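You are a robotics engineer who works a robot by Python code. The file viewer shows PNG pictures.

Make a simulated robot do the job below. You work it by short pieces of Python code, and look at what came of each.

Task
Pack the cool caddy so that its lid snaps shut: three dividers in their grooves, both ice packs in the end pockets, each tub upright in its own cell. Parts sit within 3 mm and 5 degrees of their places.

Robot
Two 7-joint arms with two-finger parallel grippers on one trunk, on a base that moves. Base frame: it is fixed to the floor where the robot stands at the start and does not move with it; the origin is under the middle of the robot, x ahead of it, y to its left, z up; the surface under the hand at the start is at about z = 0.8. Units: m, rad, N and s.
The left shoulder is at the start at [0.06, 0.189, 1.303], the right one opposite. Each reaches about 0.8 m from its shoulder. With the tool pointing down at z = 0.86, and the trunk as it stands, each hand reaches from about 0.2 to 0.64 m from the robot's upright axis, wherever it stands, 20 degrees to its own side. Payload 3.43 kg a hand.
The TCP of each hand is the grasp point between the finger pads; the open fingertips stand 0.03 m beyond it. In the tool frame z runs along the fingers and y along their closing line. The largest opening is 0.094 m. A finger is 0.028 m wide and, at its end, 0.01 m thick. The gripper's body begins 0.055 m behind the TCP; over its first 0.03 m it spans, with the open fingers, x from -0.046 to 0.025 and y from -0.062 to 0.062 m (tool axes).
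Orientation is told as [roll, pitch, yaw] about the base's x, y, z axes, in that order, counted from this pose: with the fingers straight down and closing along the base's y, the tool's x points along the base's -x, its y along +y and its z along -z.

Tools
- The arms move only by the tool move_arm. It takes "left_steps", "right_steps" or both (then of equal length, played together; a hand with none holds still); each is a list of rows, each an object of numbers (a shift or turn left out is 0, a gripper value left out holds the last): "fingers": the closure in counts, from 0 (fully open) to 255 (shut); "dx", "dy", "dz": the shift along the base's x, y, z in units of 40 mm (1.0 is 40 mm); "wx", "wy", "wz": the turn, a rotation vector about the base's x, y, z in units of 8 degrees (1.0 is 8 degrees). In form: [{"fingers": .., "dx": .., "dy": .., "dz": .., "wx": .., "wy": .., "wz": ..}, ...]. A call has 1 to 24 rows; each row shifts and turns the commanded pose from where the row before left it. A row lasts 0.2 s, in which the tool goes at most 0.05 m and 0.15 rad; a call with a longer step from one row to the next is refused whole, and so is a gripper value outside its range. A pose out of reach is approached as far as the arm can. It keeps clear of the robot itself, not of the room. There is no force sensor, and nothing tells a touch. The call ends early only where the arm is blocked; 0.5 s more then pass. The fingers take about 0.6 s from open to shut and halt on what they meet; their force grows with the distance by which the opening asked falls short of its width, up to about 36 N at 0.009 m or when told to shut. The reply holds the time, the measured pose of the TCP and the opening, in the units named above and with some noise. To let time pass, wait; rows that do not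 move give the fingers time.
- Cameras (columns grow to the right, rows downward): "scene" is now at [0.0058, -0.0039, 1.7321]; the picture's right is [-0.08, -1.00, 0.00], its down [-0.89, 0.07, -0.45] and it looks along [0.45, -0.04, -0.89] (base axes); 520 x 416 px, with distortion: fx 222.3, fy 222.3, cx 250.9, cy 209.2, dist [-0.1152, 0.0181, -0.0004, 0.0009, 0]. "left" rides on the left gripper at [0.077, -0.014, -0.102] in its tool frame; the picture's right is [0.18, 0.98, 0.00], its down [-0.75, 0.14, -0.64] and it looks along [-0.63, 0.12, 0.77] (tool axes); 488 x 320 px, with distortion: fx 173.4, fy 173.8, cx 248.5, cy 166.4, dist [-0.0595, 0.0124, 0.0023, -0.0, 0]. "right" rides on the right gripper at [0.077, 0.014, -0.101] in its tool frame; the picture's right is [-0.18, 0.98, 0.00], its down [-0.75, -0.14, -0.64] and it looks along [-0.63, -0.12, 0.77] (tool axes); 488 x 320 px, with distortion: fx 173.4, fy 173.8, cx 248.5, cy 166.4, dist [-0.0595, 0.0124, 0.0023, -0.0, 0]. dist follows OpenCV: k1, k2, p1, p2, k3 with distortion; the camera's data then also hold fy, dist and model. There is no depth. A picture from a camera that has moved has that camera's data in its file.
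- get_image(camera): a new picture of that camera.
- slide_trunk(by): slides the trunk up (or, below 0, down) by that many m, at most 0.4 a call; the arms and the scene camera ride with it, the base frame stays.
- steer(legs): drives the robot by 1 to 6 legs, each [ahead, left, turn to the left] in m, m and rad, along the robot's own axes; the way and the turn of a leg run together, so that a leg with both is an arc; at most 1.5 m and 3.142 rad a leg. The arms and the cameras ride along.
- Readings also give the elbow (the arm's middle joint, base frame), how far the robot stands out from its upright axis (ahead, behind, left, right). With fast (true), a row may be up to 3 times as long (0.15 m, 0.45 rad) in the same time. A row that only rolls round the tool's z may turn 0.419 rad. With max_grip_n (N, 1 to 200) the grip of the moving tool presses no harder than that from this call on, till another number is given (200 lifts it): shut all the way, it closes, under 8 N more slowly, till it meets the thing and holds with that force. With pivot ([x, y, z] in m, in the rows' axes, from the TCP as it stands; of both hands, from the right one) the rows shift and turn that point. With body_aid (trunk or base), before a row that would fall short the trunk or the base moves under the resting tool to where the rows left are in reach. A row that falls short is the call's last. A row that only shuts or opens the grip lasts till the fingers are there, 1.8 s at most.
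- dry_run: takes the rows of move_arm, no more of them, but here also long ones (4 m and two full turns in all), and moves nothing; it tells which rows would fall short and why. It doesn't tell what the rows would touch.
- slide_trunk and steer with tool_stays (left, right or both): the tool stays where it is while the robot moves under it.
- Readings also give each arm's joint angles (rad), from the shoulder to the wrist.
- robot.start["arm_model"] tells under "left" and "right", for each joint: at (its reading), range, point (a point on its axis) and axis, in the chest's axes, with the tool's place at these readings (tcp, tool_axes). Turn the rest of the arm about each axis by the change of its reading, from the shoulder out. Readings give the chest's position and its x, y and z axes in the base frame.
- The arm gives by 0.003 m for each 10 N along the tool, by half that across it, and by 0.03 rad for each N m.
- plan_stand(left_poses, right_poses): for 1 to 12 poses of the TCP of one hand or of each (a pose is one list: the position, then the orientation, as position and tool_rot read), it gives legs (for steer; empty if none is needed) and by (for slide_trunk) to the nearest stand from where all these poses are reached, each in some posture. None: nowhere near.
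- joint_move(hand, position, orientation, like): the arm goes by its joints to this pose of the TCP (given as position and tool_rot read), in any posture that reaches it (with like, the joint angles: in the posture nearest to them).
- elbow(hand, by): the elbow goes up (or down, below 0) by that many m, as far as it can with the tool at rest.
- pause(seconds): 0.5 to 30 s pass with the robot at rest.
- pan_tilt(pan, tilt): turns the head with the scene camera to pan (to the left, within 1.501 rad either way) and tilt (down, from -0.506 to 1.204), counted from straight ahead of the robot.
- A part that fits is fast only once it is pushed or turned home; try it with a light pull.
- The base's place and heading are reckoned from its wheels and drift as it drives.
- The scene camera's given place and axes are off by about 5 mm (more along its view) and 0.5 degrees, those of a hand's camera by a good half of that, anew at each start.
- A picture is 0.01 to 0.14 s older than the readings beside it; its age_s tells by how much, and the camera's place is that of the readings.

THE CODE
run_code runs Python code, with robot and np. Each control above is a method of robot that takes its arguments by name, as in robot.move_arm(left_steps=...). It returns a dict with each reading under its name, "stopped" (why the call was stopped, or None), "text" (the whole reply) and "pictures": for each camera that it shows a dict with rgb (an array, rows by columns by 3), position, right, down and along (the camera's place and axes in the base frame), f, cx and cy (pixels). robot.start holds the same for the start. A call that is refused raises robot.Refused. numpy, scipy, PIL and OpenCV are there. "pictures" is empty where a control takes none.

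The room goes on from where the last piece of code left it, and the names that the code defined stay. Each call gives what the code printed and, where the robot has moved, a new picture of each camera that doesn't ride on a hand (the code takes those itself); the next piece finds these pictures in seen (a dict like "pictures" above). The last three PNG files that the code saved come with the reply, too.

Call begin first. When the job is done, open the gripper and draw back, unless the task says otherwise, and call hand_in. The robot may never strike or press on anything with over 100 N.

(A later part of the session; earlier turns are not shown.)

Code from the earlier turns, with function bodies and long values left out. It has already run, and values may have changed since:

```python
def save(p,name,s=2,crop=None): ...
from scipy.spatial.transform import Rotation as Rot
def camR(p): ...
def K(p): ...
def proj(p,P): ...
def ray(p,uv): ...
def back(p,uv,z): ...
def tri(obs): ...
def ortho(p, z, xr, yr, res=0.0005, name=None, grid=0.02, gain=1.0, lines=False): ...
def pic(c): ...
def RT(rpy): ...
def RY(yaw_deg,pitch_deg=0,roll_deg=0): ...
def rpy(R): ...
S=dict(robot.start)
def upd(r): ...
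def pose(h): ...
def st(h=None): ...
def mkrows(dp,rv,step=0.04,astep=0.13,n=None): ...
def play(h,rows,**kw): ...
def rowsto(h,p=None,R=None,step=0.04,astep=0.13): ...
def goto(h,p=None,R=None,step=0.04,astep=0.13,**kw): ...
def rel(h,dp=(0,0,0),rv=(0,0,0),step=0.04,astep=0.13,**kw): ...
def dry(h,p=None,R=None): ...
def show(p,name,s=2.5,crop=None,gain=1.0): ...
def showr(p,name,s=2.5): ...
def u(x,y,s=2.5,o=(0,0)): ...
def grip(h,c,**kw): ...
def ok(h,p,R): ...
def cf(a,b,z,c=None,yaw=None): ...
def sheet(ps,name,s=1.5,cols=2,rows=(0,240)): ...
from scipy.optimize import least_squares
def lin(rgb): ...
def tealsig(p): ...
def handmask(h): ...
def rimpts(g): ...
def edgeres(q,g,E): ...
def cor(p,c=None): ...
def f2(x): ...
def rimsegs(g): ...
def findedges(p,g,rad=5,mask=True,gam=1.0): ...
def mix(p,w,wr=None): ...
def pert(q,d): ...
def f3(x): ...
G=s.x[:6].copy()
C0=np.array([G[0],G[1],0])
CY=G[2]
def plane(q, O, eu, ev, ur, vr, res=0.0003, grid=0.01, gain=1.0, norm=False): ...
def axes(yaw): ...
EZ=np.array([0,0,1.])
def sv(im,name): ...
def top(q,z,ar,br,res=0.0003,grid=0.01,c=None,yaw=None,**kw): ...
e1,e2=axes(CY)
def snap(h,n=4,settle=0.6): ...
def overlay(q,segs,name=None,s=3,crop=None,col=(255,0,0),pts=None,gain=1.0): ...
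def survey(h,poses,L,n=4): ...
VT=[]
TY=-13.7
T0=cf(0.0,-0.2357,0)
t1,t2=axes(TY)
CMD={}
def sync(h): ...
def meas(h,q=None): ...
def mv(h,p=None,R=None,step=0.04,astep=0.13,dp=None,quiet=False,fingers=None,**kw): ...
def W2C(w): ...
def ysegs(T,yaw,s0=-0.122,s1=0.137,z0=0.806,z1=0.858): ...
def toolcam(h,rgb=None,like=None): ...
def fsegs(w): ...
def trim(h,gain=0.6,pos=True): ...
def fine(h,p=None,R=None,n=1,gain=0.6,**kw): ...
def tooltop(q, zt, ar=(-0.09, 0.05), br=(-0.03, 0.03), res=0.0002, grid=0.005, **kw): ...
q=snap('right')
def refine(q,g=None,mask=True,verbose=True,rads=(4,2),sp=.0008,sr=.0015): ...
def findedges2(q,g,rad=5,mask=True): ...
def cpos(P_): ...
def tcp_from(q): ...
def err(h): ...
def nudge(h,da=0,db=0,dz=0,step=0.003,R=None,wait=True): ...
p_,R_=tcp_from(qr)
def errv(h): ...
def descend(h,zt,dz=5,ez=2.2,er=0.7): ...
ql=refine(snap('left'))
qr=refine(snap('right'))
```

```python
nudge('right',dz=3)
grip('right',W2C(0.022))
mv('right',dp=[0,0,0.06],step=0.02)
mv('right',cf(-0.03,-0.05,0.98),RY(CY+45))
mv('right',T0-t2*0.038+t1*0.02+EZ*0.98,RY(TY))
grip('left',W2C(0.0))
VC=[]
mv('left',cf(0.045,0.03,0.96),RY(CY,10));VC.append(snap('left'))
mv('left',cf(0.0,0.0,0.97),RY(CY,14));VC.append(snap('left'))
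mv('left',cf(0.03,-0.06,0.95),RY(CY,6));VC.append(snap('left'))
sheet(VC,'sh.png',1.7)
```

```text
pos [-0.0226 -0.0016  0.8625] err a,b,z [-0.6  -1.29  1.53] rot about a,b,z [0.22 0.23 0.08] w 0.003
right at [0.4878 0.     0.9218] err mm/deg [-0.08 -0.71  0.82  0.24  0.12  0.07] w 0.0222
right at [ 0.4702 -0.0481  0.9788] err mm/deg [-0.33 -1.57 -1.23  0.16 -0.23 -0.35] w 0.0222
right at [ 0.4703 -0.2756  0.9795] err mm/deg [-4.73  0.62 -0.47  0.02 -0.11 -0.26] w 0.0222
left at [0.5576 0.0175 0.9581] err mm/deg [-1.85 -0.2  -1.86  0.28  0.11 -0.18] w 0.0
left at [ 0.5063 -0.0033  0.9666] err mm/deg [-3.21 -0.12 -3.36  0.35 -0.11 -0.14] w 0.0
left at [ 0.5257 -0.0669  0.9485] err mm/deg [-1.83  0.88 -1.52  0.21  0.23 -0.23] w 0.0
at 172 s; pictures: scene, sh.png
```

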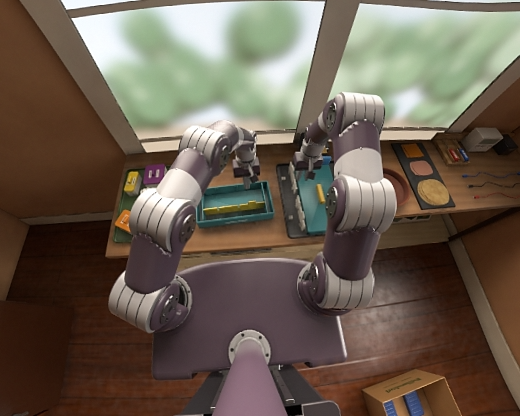

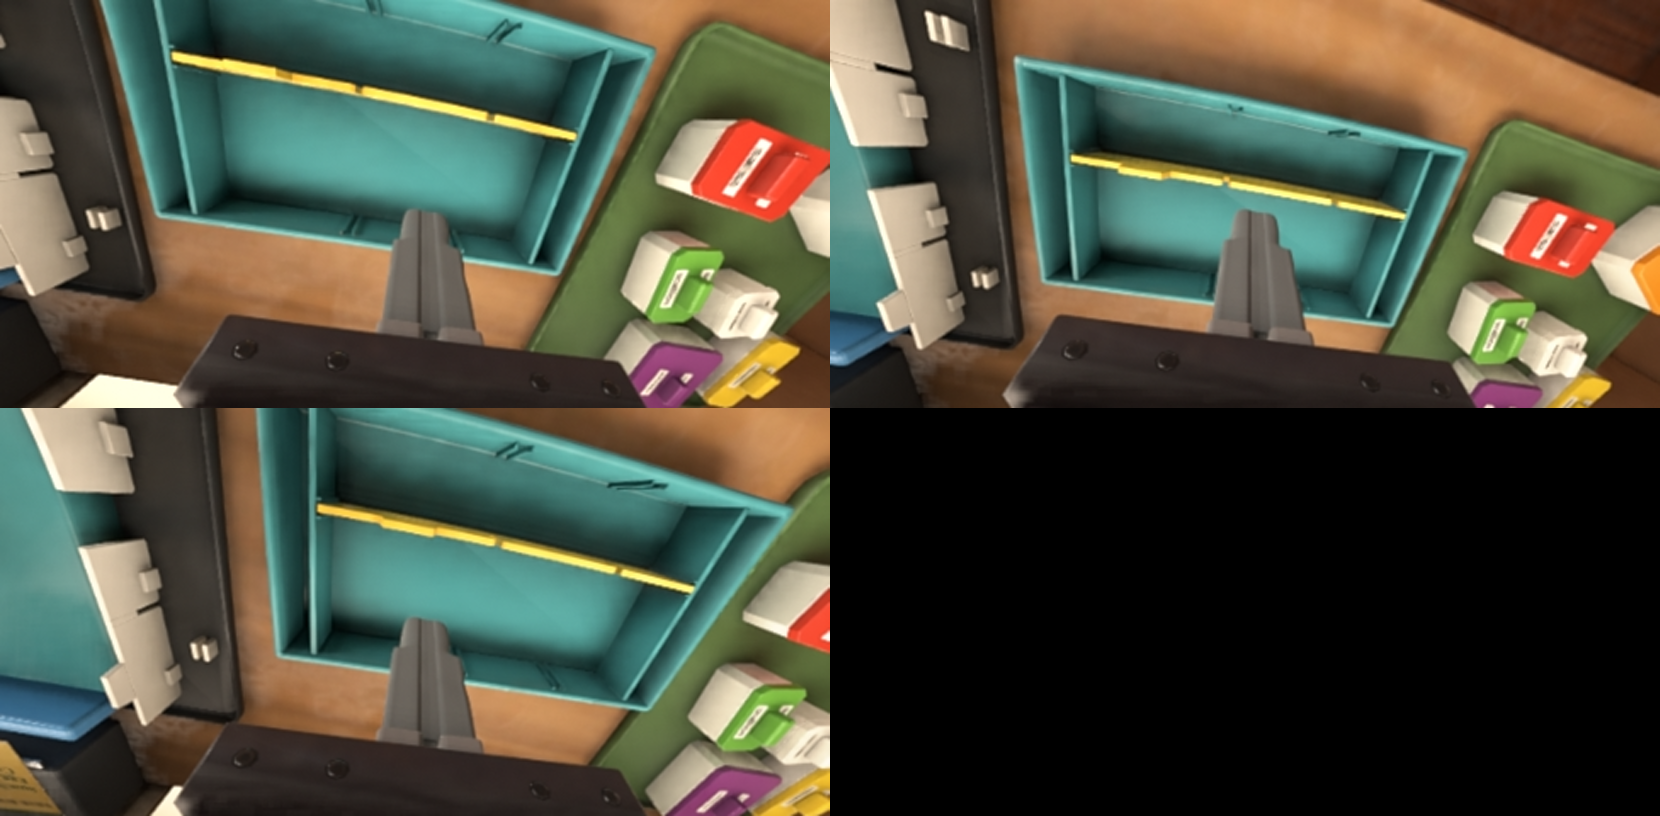

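```python
def fitcaddy(Vs,mask=True,setit=True,rads=(5,2),sp=.0007,sr=.0013):
    global G,C0,CY,e1,e2
    g=G.copy(); Qs=list(Vs); n=len(Vs); x=np.r_[g[:3],np.zeros(6*n)]
    for rad in rads:
        EEs=[findedges2(q,g,rad,mask) for q in Qs]
        def ff(x):
            gg=np.r_[x[:3],G[3:]]; Dd=x[3:].reshape(n,6)
            return np.concatenate([edgeres(pert(q,d),gg,E)/0.4 for q,d,E in zip(Vs,Dd,EEs)]+[(Dd/np.array([sp]*3+[sr]*3)).ravel()])
        s=least_squares(ff,x,x_scale=np.r_[.001,.001,.3,[.001]*(6*n)],loss='soft_l1'); x=s.x; g=np.r_[x[:3],G[3:]]
        Qs=[pert(q,d) for q,d in zip(Vs,x[3:].reshape(n,6))]
    print('caddy',np.round(g[:3],4),'change',np.round((g[:3]-G[:3])*[1000,1000,1],2),[np.bincount([e[0] for e in E],minlength=4).tolist() for E in EEs],np.std(s.fun).round(2))
    if setit: G=g; C0=np.array([g[0],g[1],0]); CY=g[2]; e1,e2=axes(CY)
    return Qs
QC=fitcaddy(VC)
sv(np.vstack([top(q,0.857,(-0.085,0.085),(-0.165,0.165),res=0.0003,gain=1.2) for q in QC[:2]]),'o1.png')
sv(np.vstack([plane(q,T0-t2*0.0365,t1,EZ,(-0.17,0.18),(0.795,0.895),0.0003) for q in VC]),'o2.png')
```

```text
caddy [  0.5095  -0.0034 -11.101 ] change [-0.07 -0.17 -0.1 ] [[28, 8, 18, 13], [23, 38, 8, 18], [26, 23, 0, 16]] 0.32
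at 172 s; pictures: o1.png, o2.png
```

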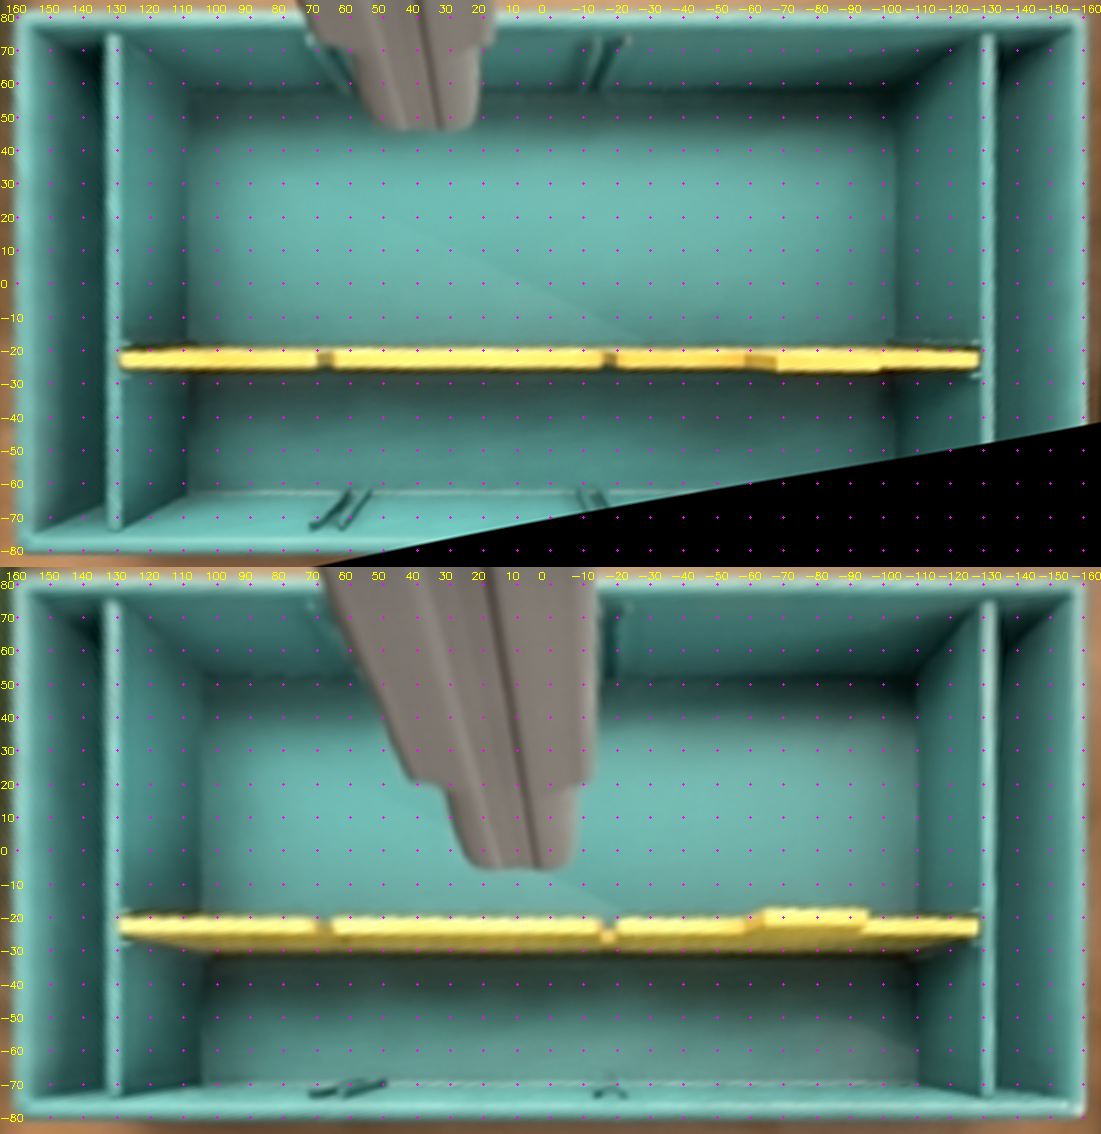

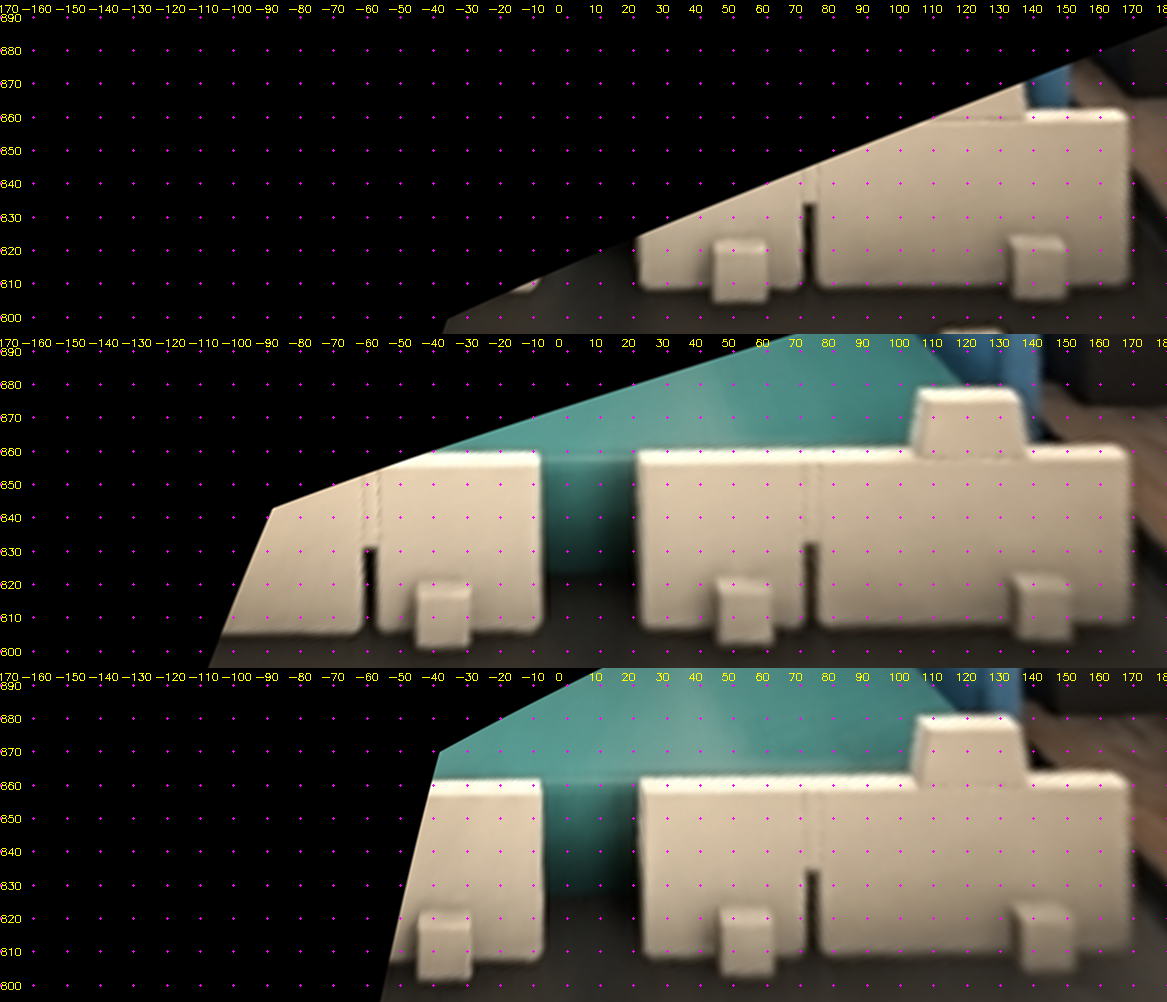

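```python
TY=-14.05; t1,t2=axes(TY)
for z in (0.835,0.845):
    sv(np.hstack([top(VT[i],z,(-0.19,0.21),(-0.28,-0.02),res=0.0007,grid=0.02,c=T0,yaw=TY) for i in (3,4,5)]),'o%d.png'%(1 if z<0.84 else 2))
```

```text
at 172 s; pictures: o1.png, o2.png
```

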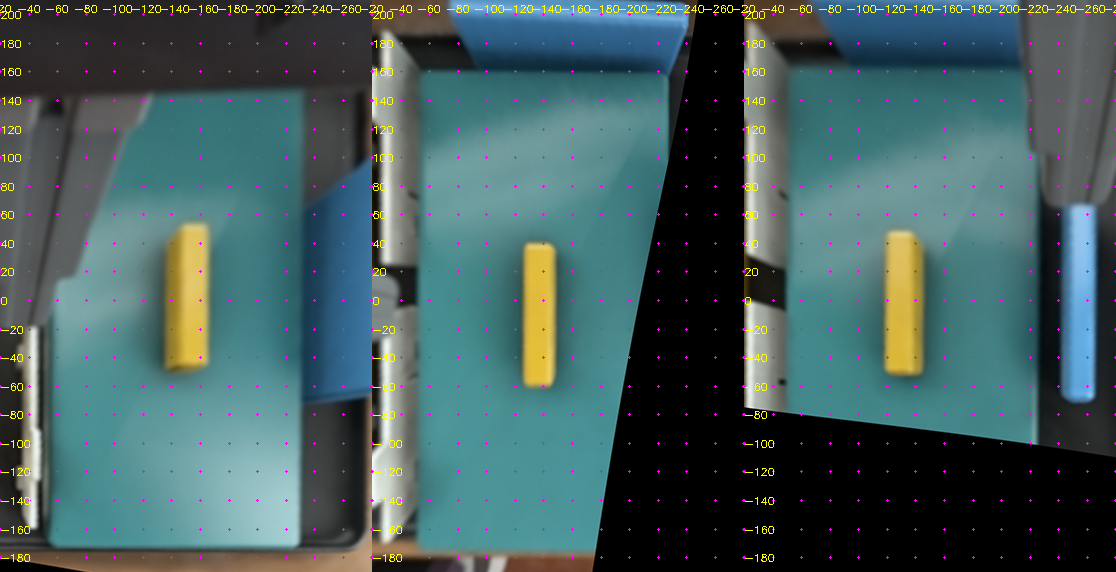

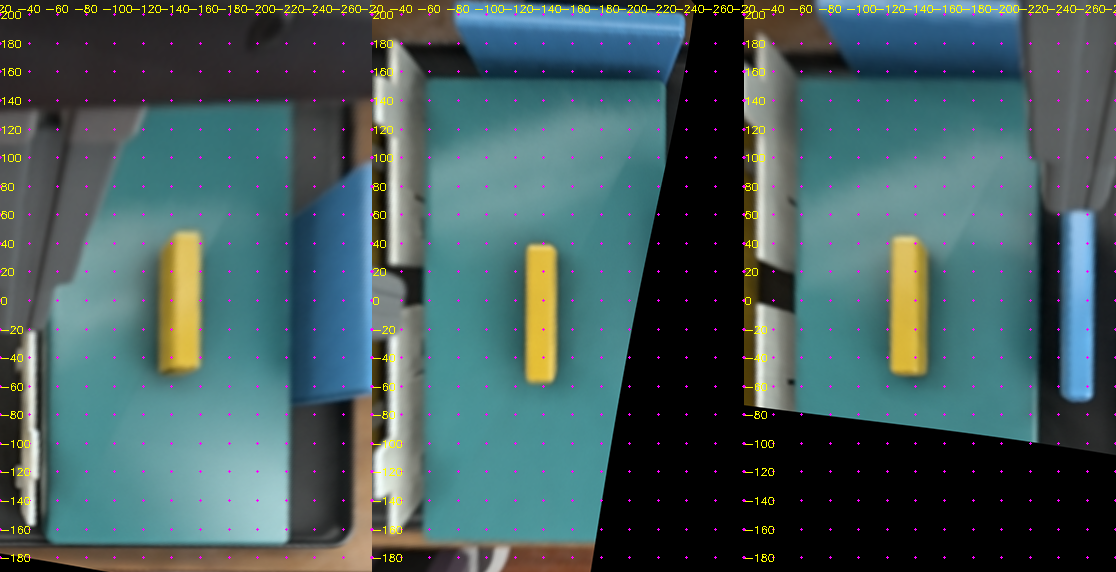

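```python
mv('left',cf(0.03,0.05,0.97),RY(CY,6));mv('left',cf(0.03,0.24,1.0),RY(CY,6))
Rw=RY(TY,-10)
gw=T0+t1*0.121-t2*0.0385+EZ*0.8625-Rw[:,2]*0.015
print(gw,ok('right',gw,Rw),ok('right',gw+EZ*0.09,Rw))
mv('right',gw+EZ*0.07,Rw,fingers=W2C(0.02))
fine('right',gw+EZ*0.045,Rw,n=1,gain=0.8)
q=snap('right')
sv(np.hstack([top(q,0.858,(0.0,0.18),(-0.07,-0.01),res=0.0002,grid=0.005,c=T0,yaw=TY),top(q,0.876,(0.0,0.18),(-0.07,-0.01),res=0.0002,grid=0.005,c=T0,yaw=TY)]),'o1.png')
```

```text
left at [0.5458 0.0392 0.9687] err mm/deg [-2.76 -0.72 -1.28 -0.24  0.17 -0.02] w 0.0
left at [0.5861 0.2256 0.9989] err mm/deg [ 1.   -0.74 -1.14 -0.08  0.22 -0.05] w 0.0
[ 0.57006724 -0.30064162  0.87727212] (True, 'every row is in reach') (True, 'every row is in reach')
right at [ 0.5666 -0.3008  0.9462] err mm/deg [-3.47 -0.16 -1.04  0.06  0.04  0.13] w 0.0198
  trim [-0.76  1.46 -1.2 ] [0.1  0.03 0.09]
right at [ 0.5688 -0.3022  0.9217] err mm/deg [-1.26 -1.61 -0.6   0.1   0.05  0.12] w 0.0198
at 179 s; pictures: scene, o1.png
```

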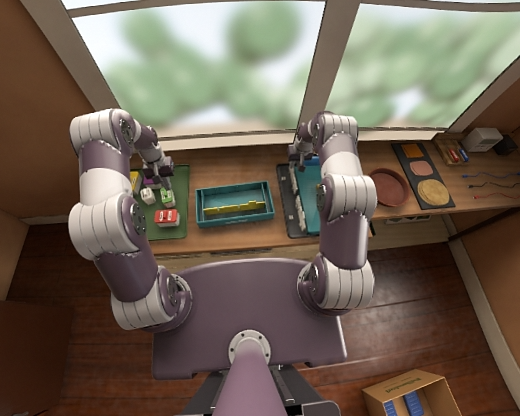

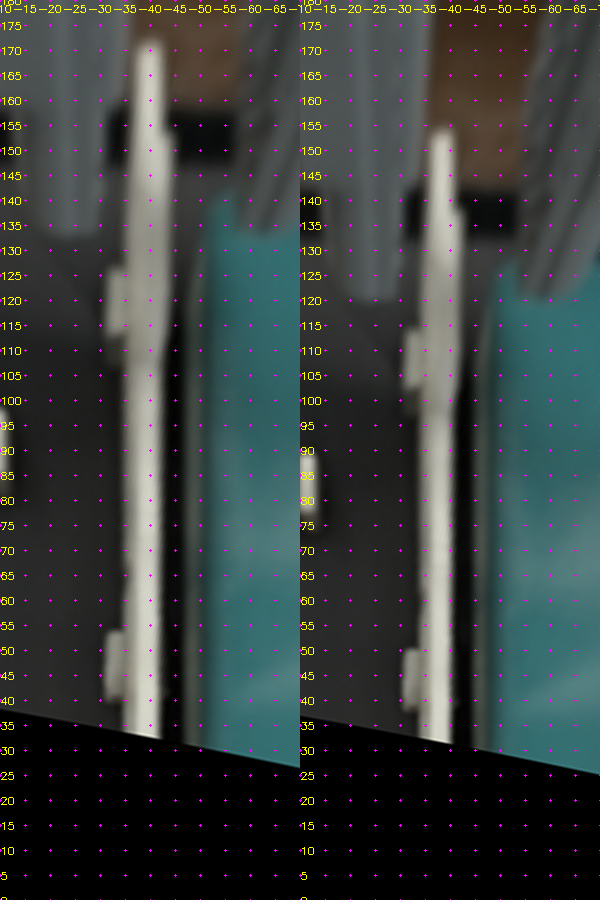

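```python
mv('right',gw+EZ*0.02+t1*0.001,step=0.015)
mv('right',gw+t1*0.001,step=0.01)
q=snap('right')
def relview(q,z,ar=(-0.10,0.06),br=(-0.03,0.03),res=0.0002,grid=0.005,**kw):
    p_,R_=tcp_from(q); y=np.degrees(np.arctan2(R_[1,1],R_[0,1]))-90
    return top(q,z,ar,br,res,grid,c=p_,yaw=y,**kw)
print(tcp_from(q)[0]-gw)
sv(np.hstack([relview(q,0.858,gain=1.2),relview(q,0.876,gain=1.2)]),'o1.png')
```

```text
right at [ 0.5706 -0.3023  0.8987] err mm/deg [-0.43 -1.42  1.39  0.1   0.11  0.08] w 0.0198
right at [ 0.5692 -0.3011  0.8775] err mm/deg [-1.85 -0.26  0.26  0.15  0.18  0.12] w 0.0198
[-0.00079043 -0.00051293  0.00055435]
at 181 s; pictures: scene, o1.png
```

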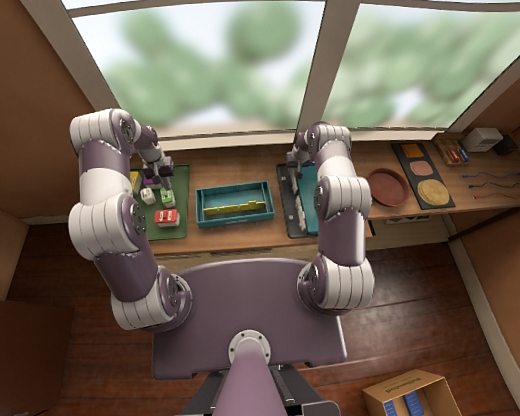

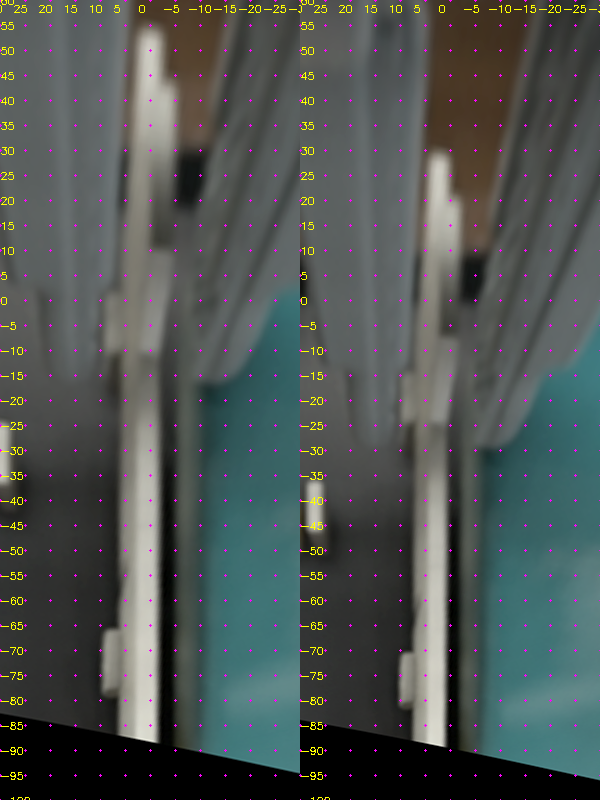

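```python
grip('right',W2C(0.010)); grip('right',255); print(S['right_gripper_width'])
mv('right',dp=[0,0,0.02],step=0.01)
mv('right',dp=[0,0,0.07],step=0.025)
B1,B2=-0.0176,0.0673
mv('right',cf(0.022,B1,0.9675),RY(CY,-10),step=0.025)
fine('right',cf(0.022,B1,0.942),n=1,step=0.015,gain=0.8)
mv('left',cf(0.03,0.17,0.97),RY(CY,8))
ql=refine(snap('left')); qr=refine(snap('right'))
show(ql,'l.png');show(qr,'r.png')
sv(plane(ql,cf(0,B1+0.002,0),e1,EZ,(-0.09,0.09),(0.82,0.95),0.0002,0.005),'o1.png')
```

```text
0.0032
right at [ 0.571  -0.3022  0.8982] err mm/deg [-0.07 -1.3   0.97  0.15  0.2   0.14] w 0.0031
right at [ 0.5693 -0.2996  0.9688] err mm/deg [-1.76  1.31  1.5   0.05  0.22  0.12] w 0.0031
right at [ 0.5269 -0.0248  0.9683] err mm/deg [-0.77  0.05  0.78 -0.07 -0.24  0.01] w 0.0031
  trim [-1.84 -0.74  1.26] [-0.13 -0.17 -0.01]
right at [ 0.5268 -0.0252  0.9426] err mm/deg [-0.9  -0.39  0.6  -0.1  -0.1   0.05] w 0.0031
left at [0.5701 0.1561 0.9683] err mm/deg [-1.48 -1.63 -1.71  0.37 -0.17 -0.09] w 0.0
refine [21  0 13  0] [ 0.47  0.    0.21 -0.1  -0.39  0.14] 0.06
refine [29  3  0  4] [-0.1  -0.99  0.69 -0.   -0.18 -1.28] 0.13
at 192 s; pictures: scene, l.png, r.png, o1.png
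```

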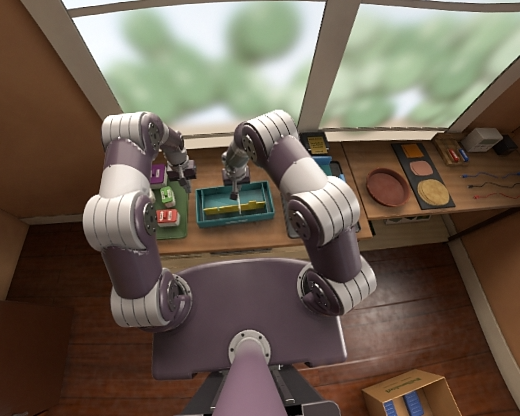

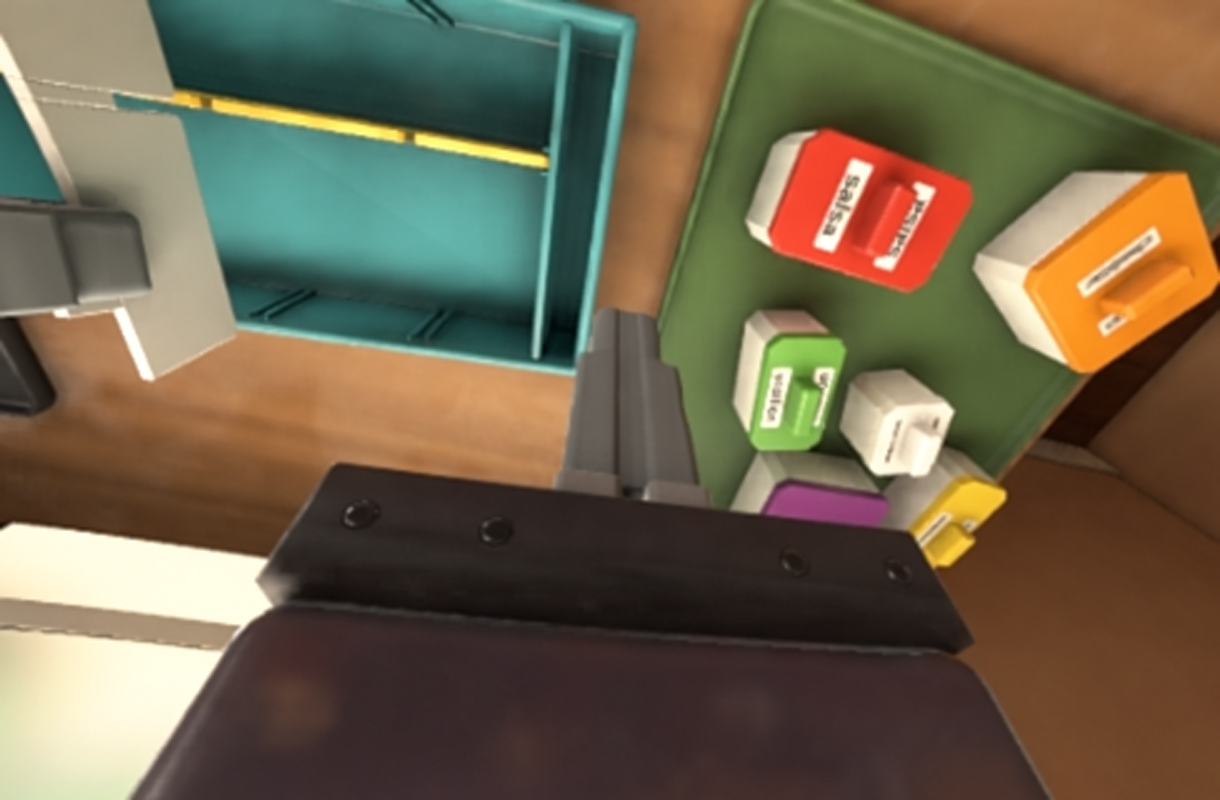

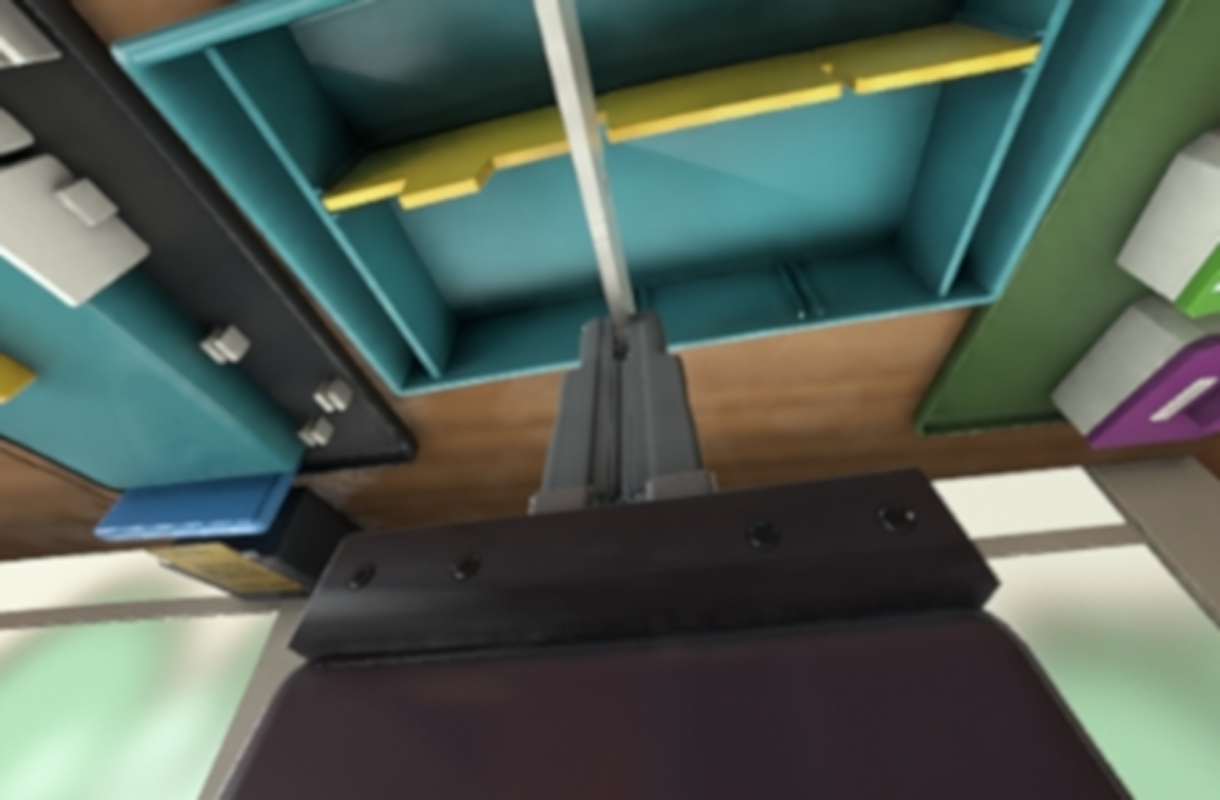

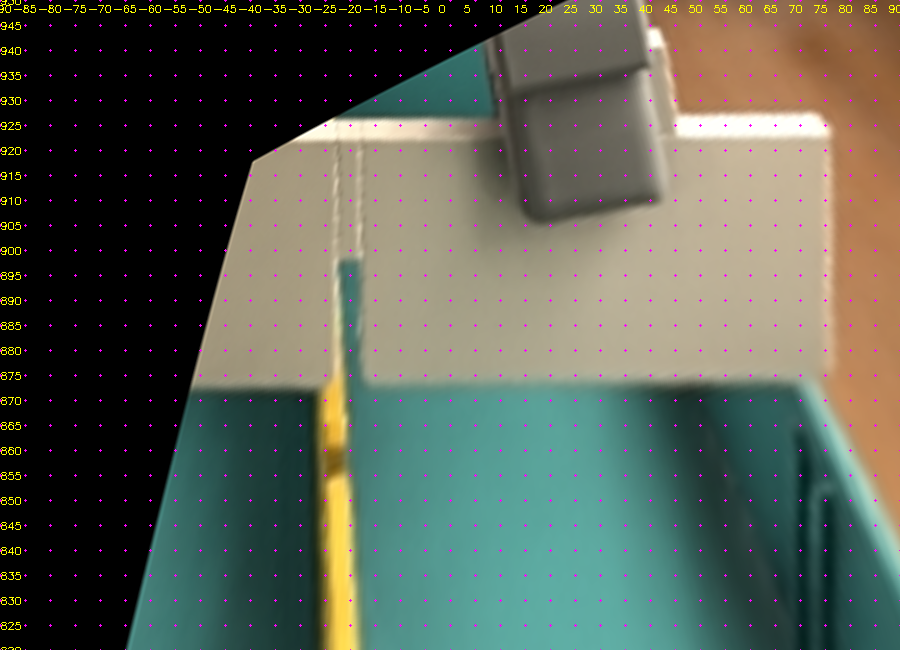

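```python
p_,R_=tcp_from(qr); print(cpos(p_),np.degrees(rpy(R_)))
nudge('right',da=-2.8,dz=-10,step=0.005)
mv('left',cf(0.03,0.14,0.96),RY(CY,10))
ql=refine(snap('left')); qr=refine(snap('right'))
p_,R_=tcp_from(qr); print(cpos(p_),np.degrees(rpy(R_)))
sv(plane(ql,cf(0,B1+0.002,0),e1,EZ,(-0.09,0.09),(0.82,0.93),0.0002,0.005),'o1.png')
sv(np.hstack([top(qr,z,(-0.07,0.085),(-0.045,0.02),res=0.0002,grid=0.005,gain=1.3) for z in (0.857,0.863,0.913)]),'o2.png')
```

```text
[ 0.0212 -0.0195  0.9435] [ -0.00152385 -10.2053755  -11.1071829 ]
  pos [ 0.0195 -0.0181  0.9327] err a,b,z [ 0.31 -0.52  0.68] rot about a,b,z [ 0.02 -0.22 -0.  ] w 0.0031
left at [0.5642 0.1289 0.959 ] err mm/deg [-1.62  0.63 -1.    0.2   0.1  -0.11] w 0.0
refine [19  3 12  0] [ 0.71 -0.14  0.97 -0.23 -0.58  0.14] 0.12
refine [29  4  0  0] [ 0.23 -0.04  0.72  0.29 -0.5  -0.57] 0.12
[ 0.0198 -0.0182  0.9334] [  0.04796105 -10.24868845 -11.14834311]
at 195 s; pictures: scene, o1.png, o2.png
```

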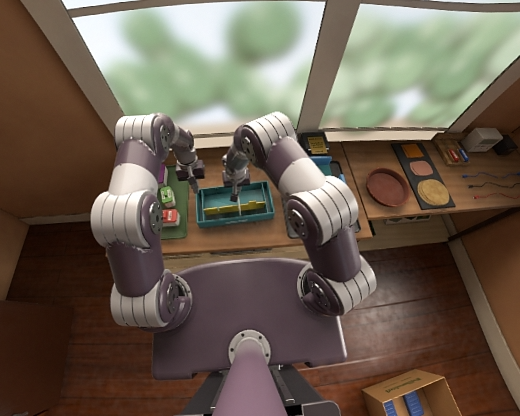

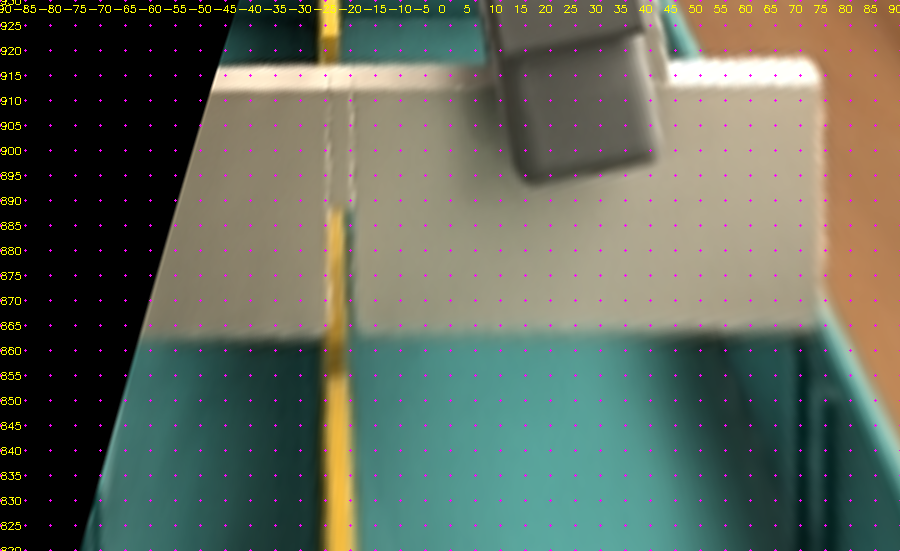

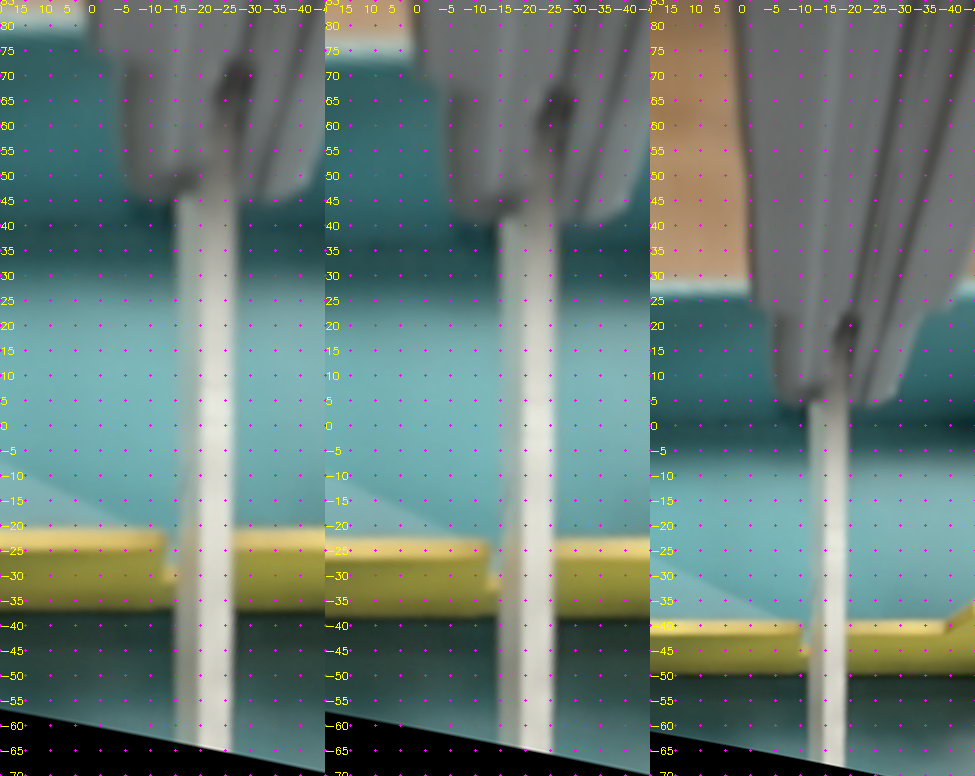

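```python
nudge('right',da=-0.9,db=1.0,dz=-2)
descend('right',0.912,4)
ql=refine(snap('left')); qr=refine(snap('right'))
sv(plane(ql,cf(0,B1+0.002,0),e1,EZ,(-0.09,0.09),(0.82,0.93),0.0002,0.005),'o1.png')
sv(np.hstack([top(qr,z,(-0.07,0.085),(-0.045,0.02),res=0.0002,grid=0.005,gain=1.3) for z in (0.857,0.893)]),'o2.png')
```

```text
pos [ 0.0186 -0.0176  0.9301] err a,b,z [ 0.29 -0.95  0.1 ] rot about a,b,z [-0.01 -0.24 -0.02] w 0.0031
  pos [ 0.0192 -0.0178  0.9252] err a,b,z [ 0.92 -1.15 -0.76] rot about a,b,z [-0.05 -0.21  0.02] w 0.0031
  pos [ 0.0191 -0.018   0.9222] err a,b,z [ 0.83 -1.44  0.15] rot about a,b,z [0.16 0.23 0.03] w 0.0031
  pos [ 0.0182 -0.019   0.9181] err a,b,z [-0.11 -2.41  0.09] rot about a,b,z [0.15 0.25 0.03] w 0.0031
  pos [ 0.019  -0.0182  0.9146] err a,b,z [ 0.74 -1.59  0.65] rot about a,b,z [0.12 0.25 0.02] w 0.0031
  pos [ 0.019  -0.0171  0.9123] err a,b,z [ 0.74 -0.53  0.33] rot about a,b,z [0.03 0.31 0.  ] w 0.0031
refine [21  3 12  0] [ 0.62 -0.2   0.95 -0.42 -0.49  0.35] 0.12
refine [27  6  0  0] [ 0.06 -0.01  0.25  0.23 -0.21 -0.28] 0.11
at 204 s; pictures: scene, o1.png, o2.png
```

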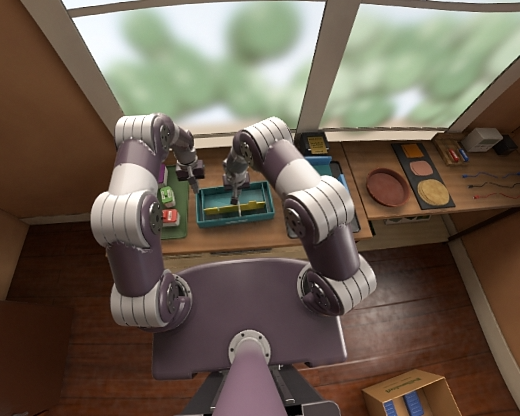

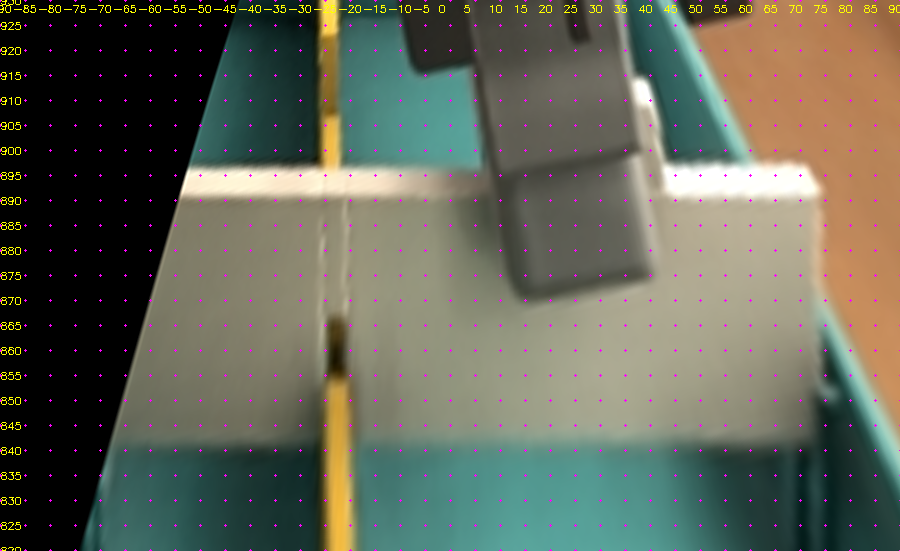

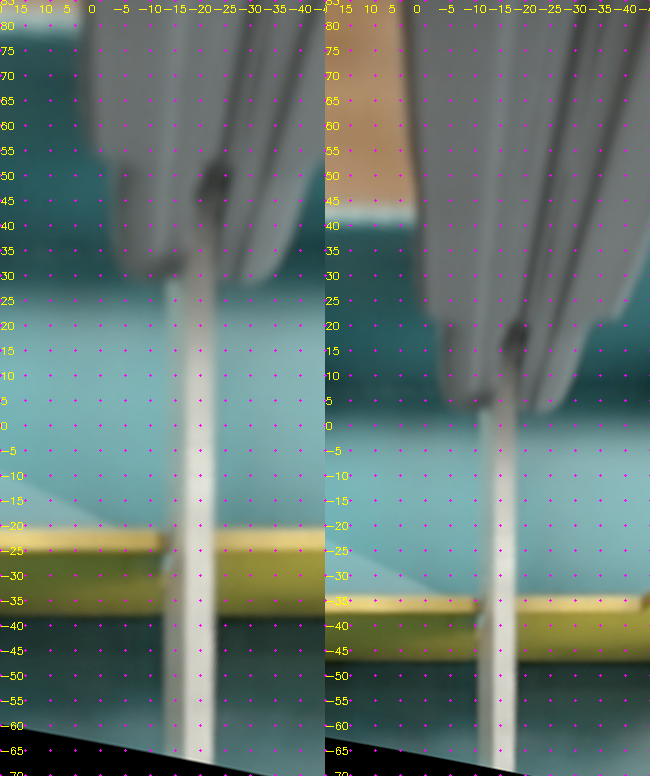

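```python
if descend('right',0.884,7): descend('right',0.870,2,ez=3.8,er=1.2)
ql=refine(snap('left'))
sv(plane(ql,cf(0,B1+0.002,0),e1,EZ,(-0.09,0.09),(0.79,0.90),0.0002,0.005),'o1.png')
```

```text
pos [ 0.0193 -0.0168  0.9063] err a,b,z [ 1.01 -0.24  1.28] rot about a,b,z [-0.03  0.3   0.03] w 0.0031
  pos [ 0.0191 -0.0162  0.8987] err a,b,z [0.77 0.45 0.74] rot about a,b,z [0.03 0.2  0.  ] w 0.0031
  pos [ 0.0195 -0.0169  0.8935] err a,b,z [ 1.19 -0.35  2.46] rot about a,b,z [0.16 0.19 0.05] w 0.0031
contact
refine [19  3 12  0] [ 0.64 -0.11  0.88 -0.22 -0.53  0.11] 0.1
at 209 s; pictures: scene, o1.png
```

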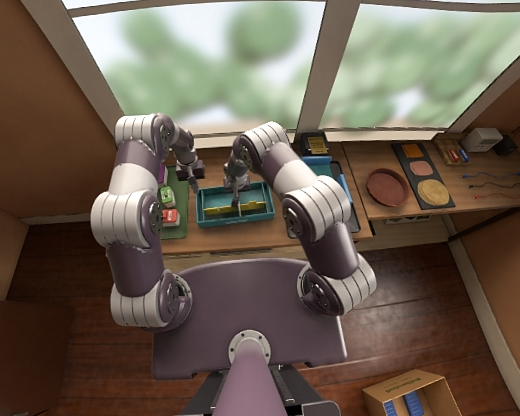

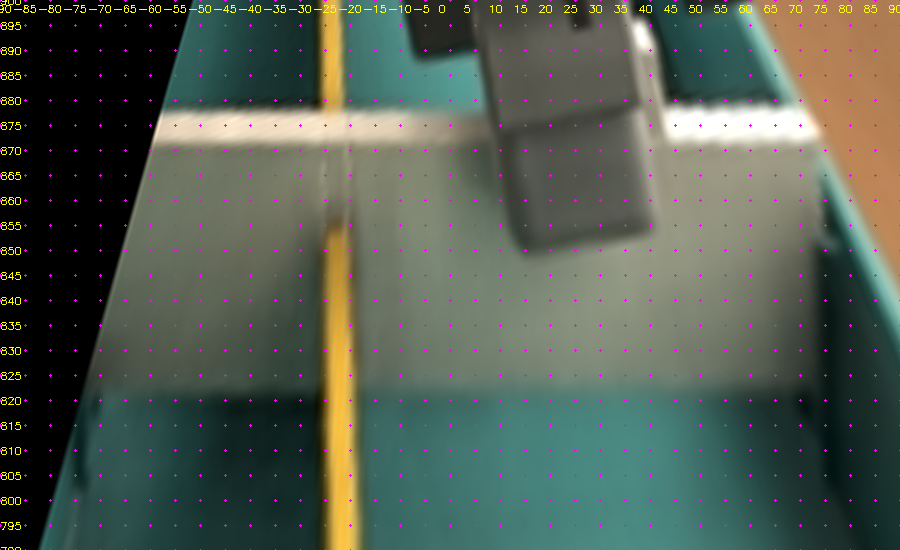

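```python
if descend('right',0.882,4.5,ez=3.5): descend('right',0.868,2,ez=4.5,er=1.2)
ql=refine(snap('left'))
sv(plane(ql,cf(0,B1+0.002,0),e1,EZ,(-0.09,0.09),(0.79,0.90),0.0002,0.005),'o1.png')
```

```text
pos [ 0.0197 -0.0174  0.888 ] err a,b,z [ 1.35 -0.8   1.49] rot about a,b,z [0.02 0.24 0.08] w 0.0031
  pos [ 0.0189 -0.0175  0.8819] err a,b,z [ 0.63 -0.92 -0.07] rot about a,b,z [ 0.13  0.08 -0.07] w 0.0031
  pos [ 0.019  -0.0169  0.8811] err a,b,z [ 0.75 -0.29  1.09] rot about a,b,z [0.08 0.24 0.09] w 0.0031
  pos [ 0.0186 -0.0181  0.8791] err a,b,z [ 0.34 -1.51  1.14] rot about a,b,z [0.18 0.26 0.02] w 0.0031
  pos [ 0.0189 -0.0172  0.8791] err a,b,z [ 0.65 -0.62  3.1 ] rot about a,b,z [ 0.05  0.11 -0.04] w 0.0031
  pos [ 0.0191 -0.0171  0.879 ] err a,b,z [ 0.76 -0.47  5.03] rot about a,b,z [-0.03  0.12  0.01] w 0.0031
contact
refine [21  4 12  0] [ 0.01 -0.35  0.86 -0.36 -0.09  0.02] 0.08
at 216 s; pictures: scene, o1.png
```

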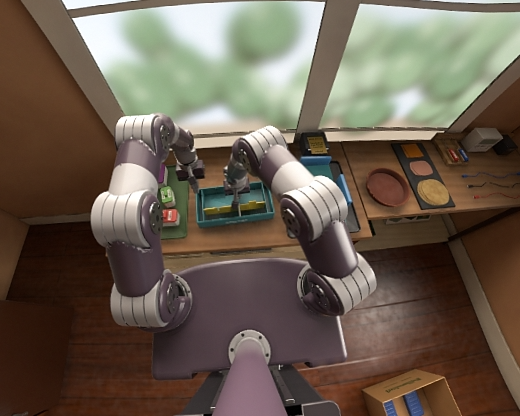

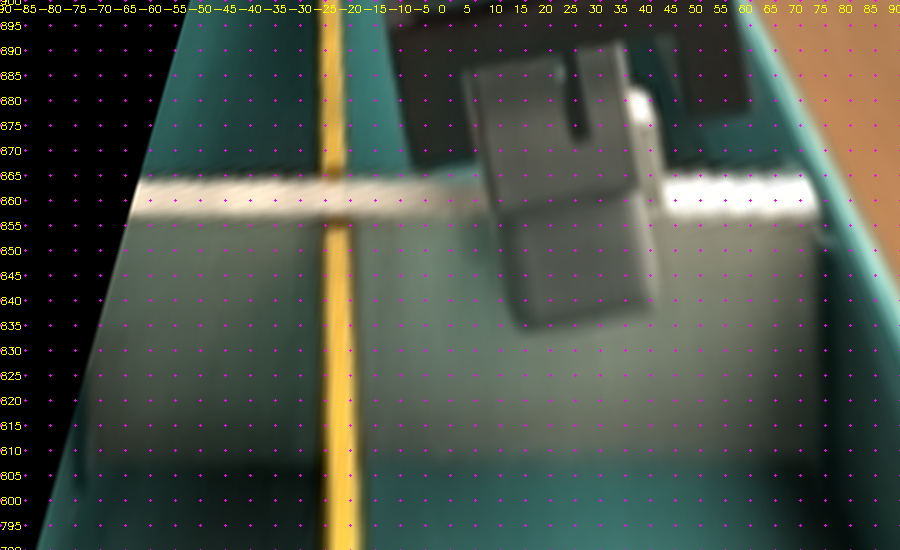

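```python
nudge('right',dz=4)
grip('right',W2C(0.02))
mv('right',dp=[0,0,0.05],step=0.02)
mv('left',cf(0.03,0.24,0.98),RY(CY,8))
mv('right',dp=[0,0,0.03])
Rw=RY(TY); gw=T0-t1*0.1063-t2*0.039+EZ*0.876
mv('right',gw+EZ*0.08,Rw)
fine('right',gw+EZ*0.04,Rw,n=1,gain=0.7)
q=snap('right'); print(tcp_from(q)[0]-gw)
sv(np.hstack([relview(q,0.858,(-0.08,0.12),gain=1.2),relview(q,0.876,(-0.08,0.12),gain=1.2)]),'o1.png')
```

```text
pos [ 0.0195 -0.0175  0.8798] err a,b,z [ 1.21 -0.91  1.76] rot about a,b,z [0.09 0.27 0.1 ] w 0.0031
right at [ 0.5246 -0.0228  0.9276] err mm/deg [ 0.35  0.34 -0.43  0.07  0.2   0.11] w 0.02
left at [0.5831 0.2257 0.9788] err mm/deg [-1.97 -0.68 -1.18  0.13  0.43 -0.11] w 0.0
right at [ 0.5233 -0.0252  0.9576] err mm/deg [-0.88 -2.02 -0.4   0.04  0.2   0.1 ] w 0.02
right at [ 0.3522 -0.2463  0.9562] err mm/deg [ 0.25  0.32  0.23  0.29 -0.1  -0.11] w 0.02
  trim [ 1.46  1.28 -2.47] [ 0.01  0.17 -0.21]
right at [ 0.3526 -0.2483  0.9178] err mm/deg [ 0.59 -1.68  1.8   0.07 -0.03 -0.19] w 0.02
[ 0.00056384 -0.00156841  0.04158409]
at 226 s; pictures: scene, o1.png
```

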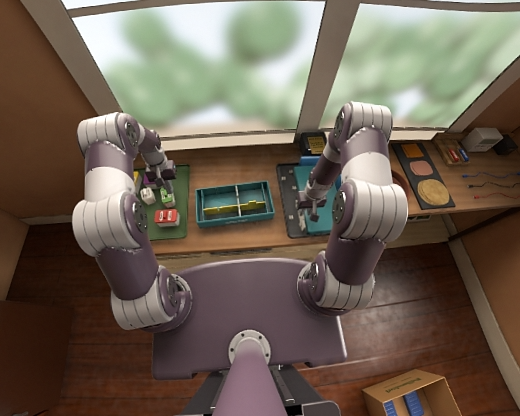

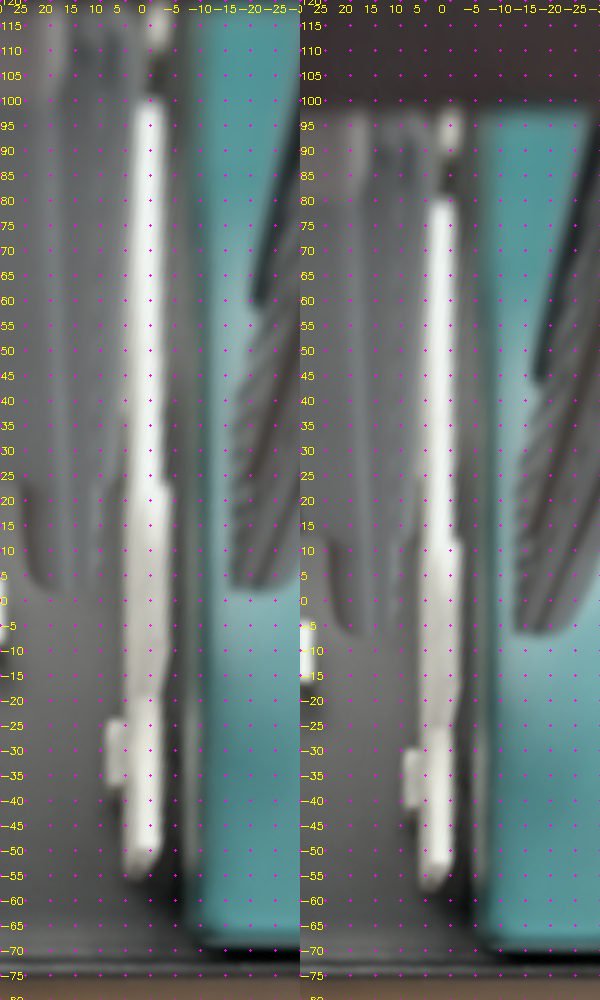

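```python
mv('right',gw+EZ*0.015,step=0.015)
mv('right',gw-EZ*0.0005,step=0.01)
q=snap('right'); print(tcp_from(q)[0]-gw)
a=relview(q,0.858,(-0.08,0.08),gain=1.2)
grip('right',W2C(0.010)); grip('right',255); print(S['right_gripper_width'])
q=snap('right'); b=relview(q,0.858,(-0.08,0.08),gain=1.2)
mv('right',dp=[0,0,0.02],step=0.01)
mv('right',dp=[0,0,0.075],step=0.025)
q=snap('right'); c=relview(q,0.858+0.095,(-0.08,0.08),gain=1.2)
sv(np.hstack([a,b,c]),'o1.png')
```

```text
right at [ 0.3522 -0.2493  0.8916] err mm/deg [ 0.19 -2.72  0.6   0.11  0.1  -0.19] w 0.02
right at [ 0.3523 -0.2492  0.8773] err mm/deg [ 0.37 -2.63  1.75  0.03  0.11 -0.19] w 0.02
[ 0.00034641 -0.00251371  0.00137266]
0.0032
right at [ 0.352  -0.2483  0.8978] err mm/deg [ 0.03 -1.75  2.32  0.06  0.23 -0.2 ] w 0.0032
right at [ 0.3517 -0.2492  0.9737] err mm/deg [-0.3  -2.62  3.15  0.05  0.22 -0.19] w 0.0031
at 233 s; pictures: scene, o1.png
```

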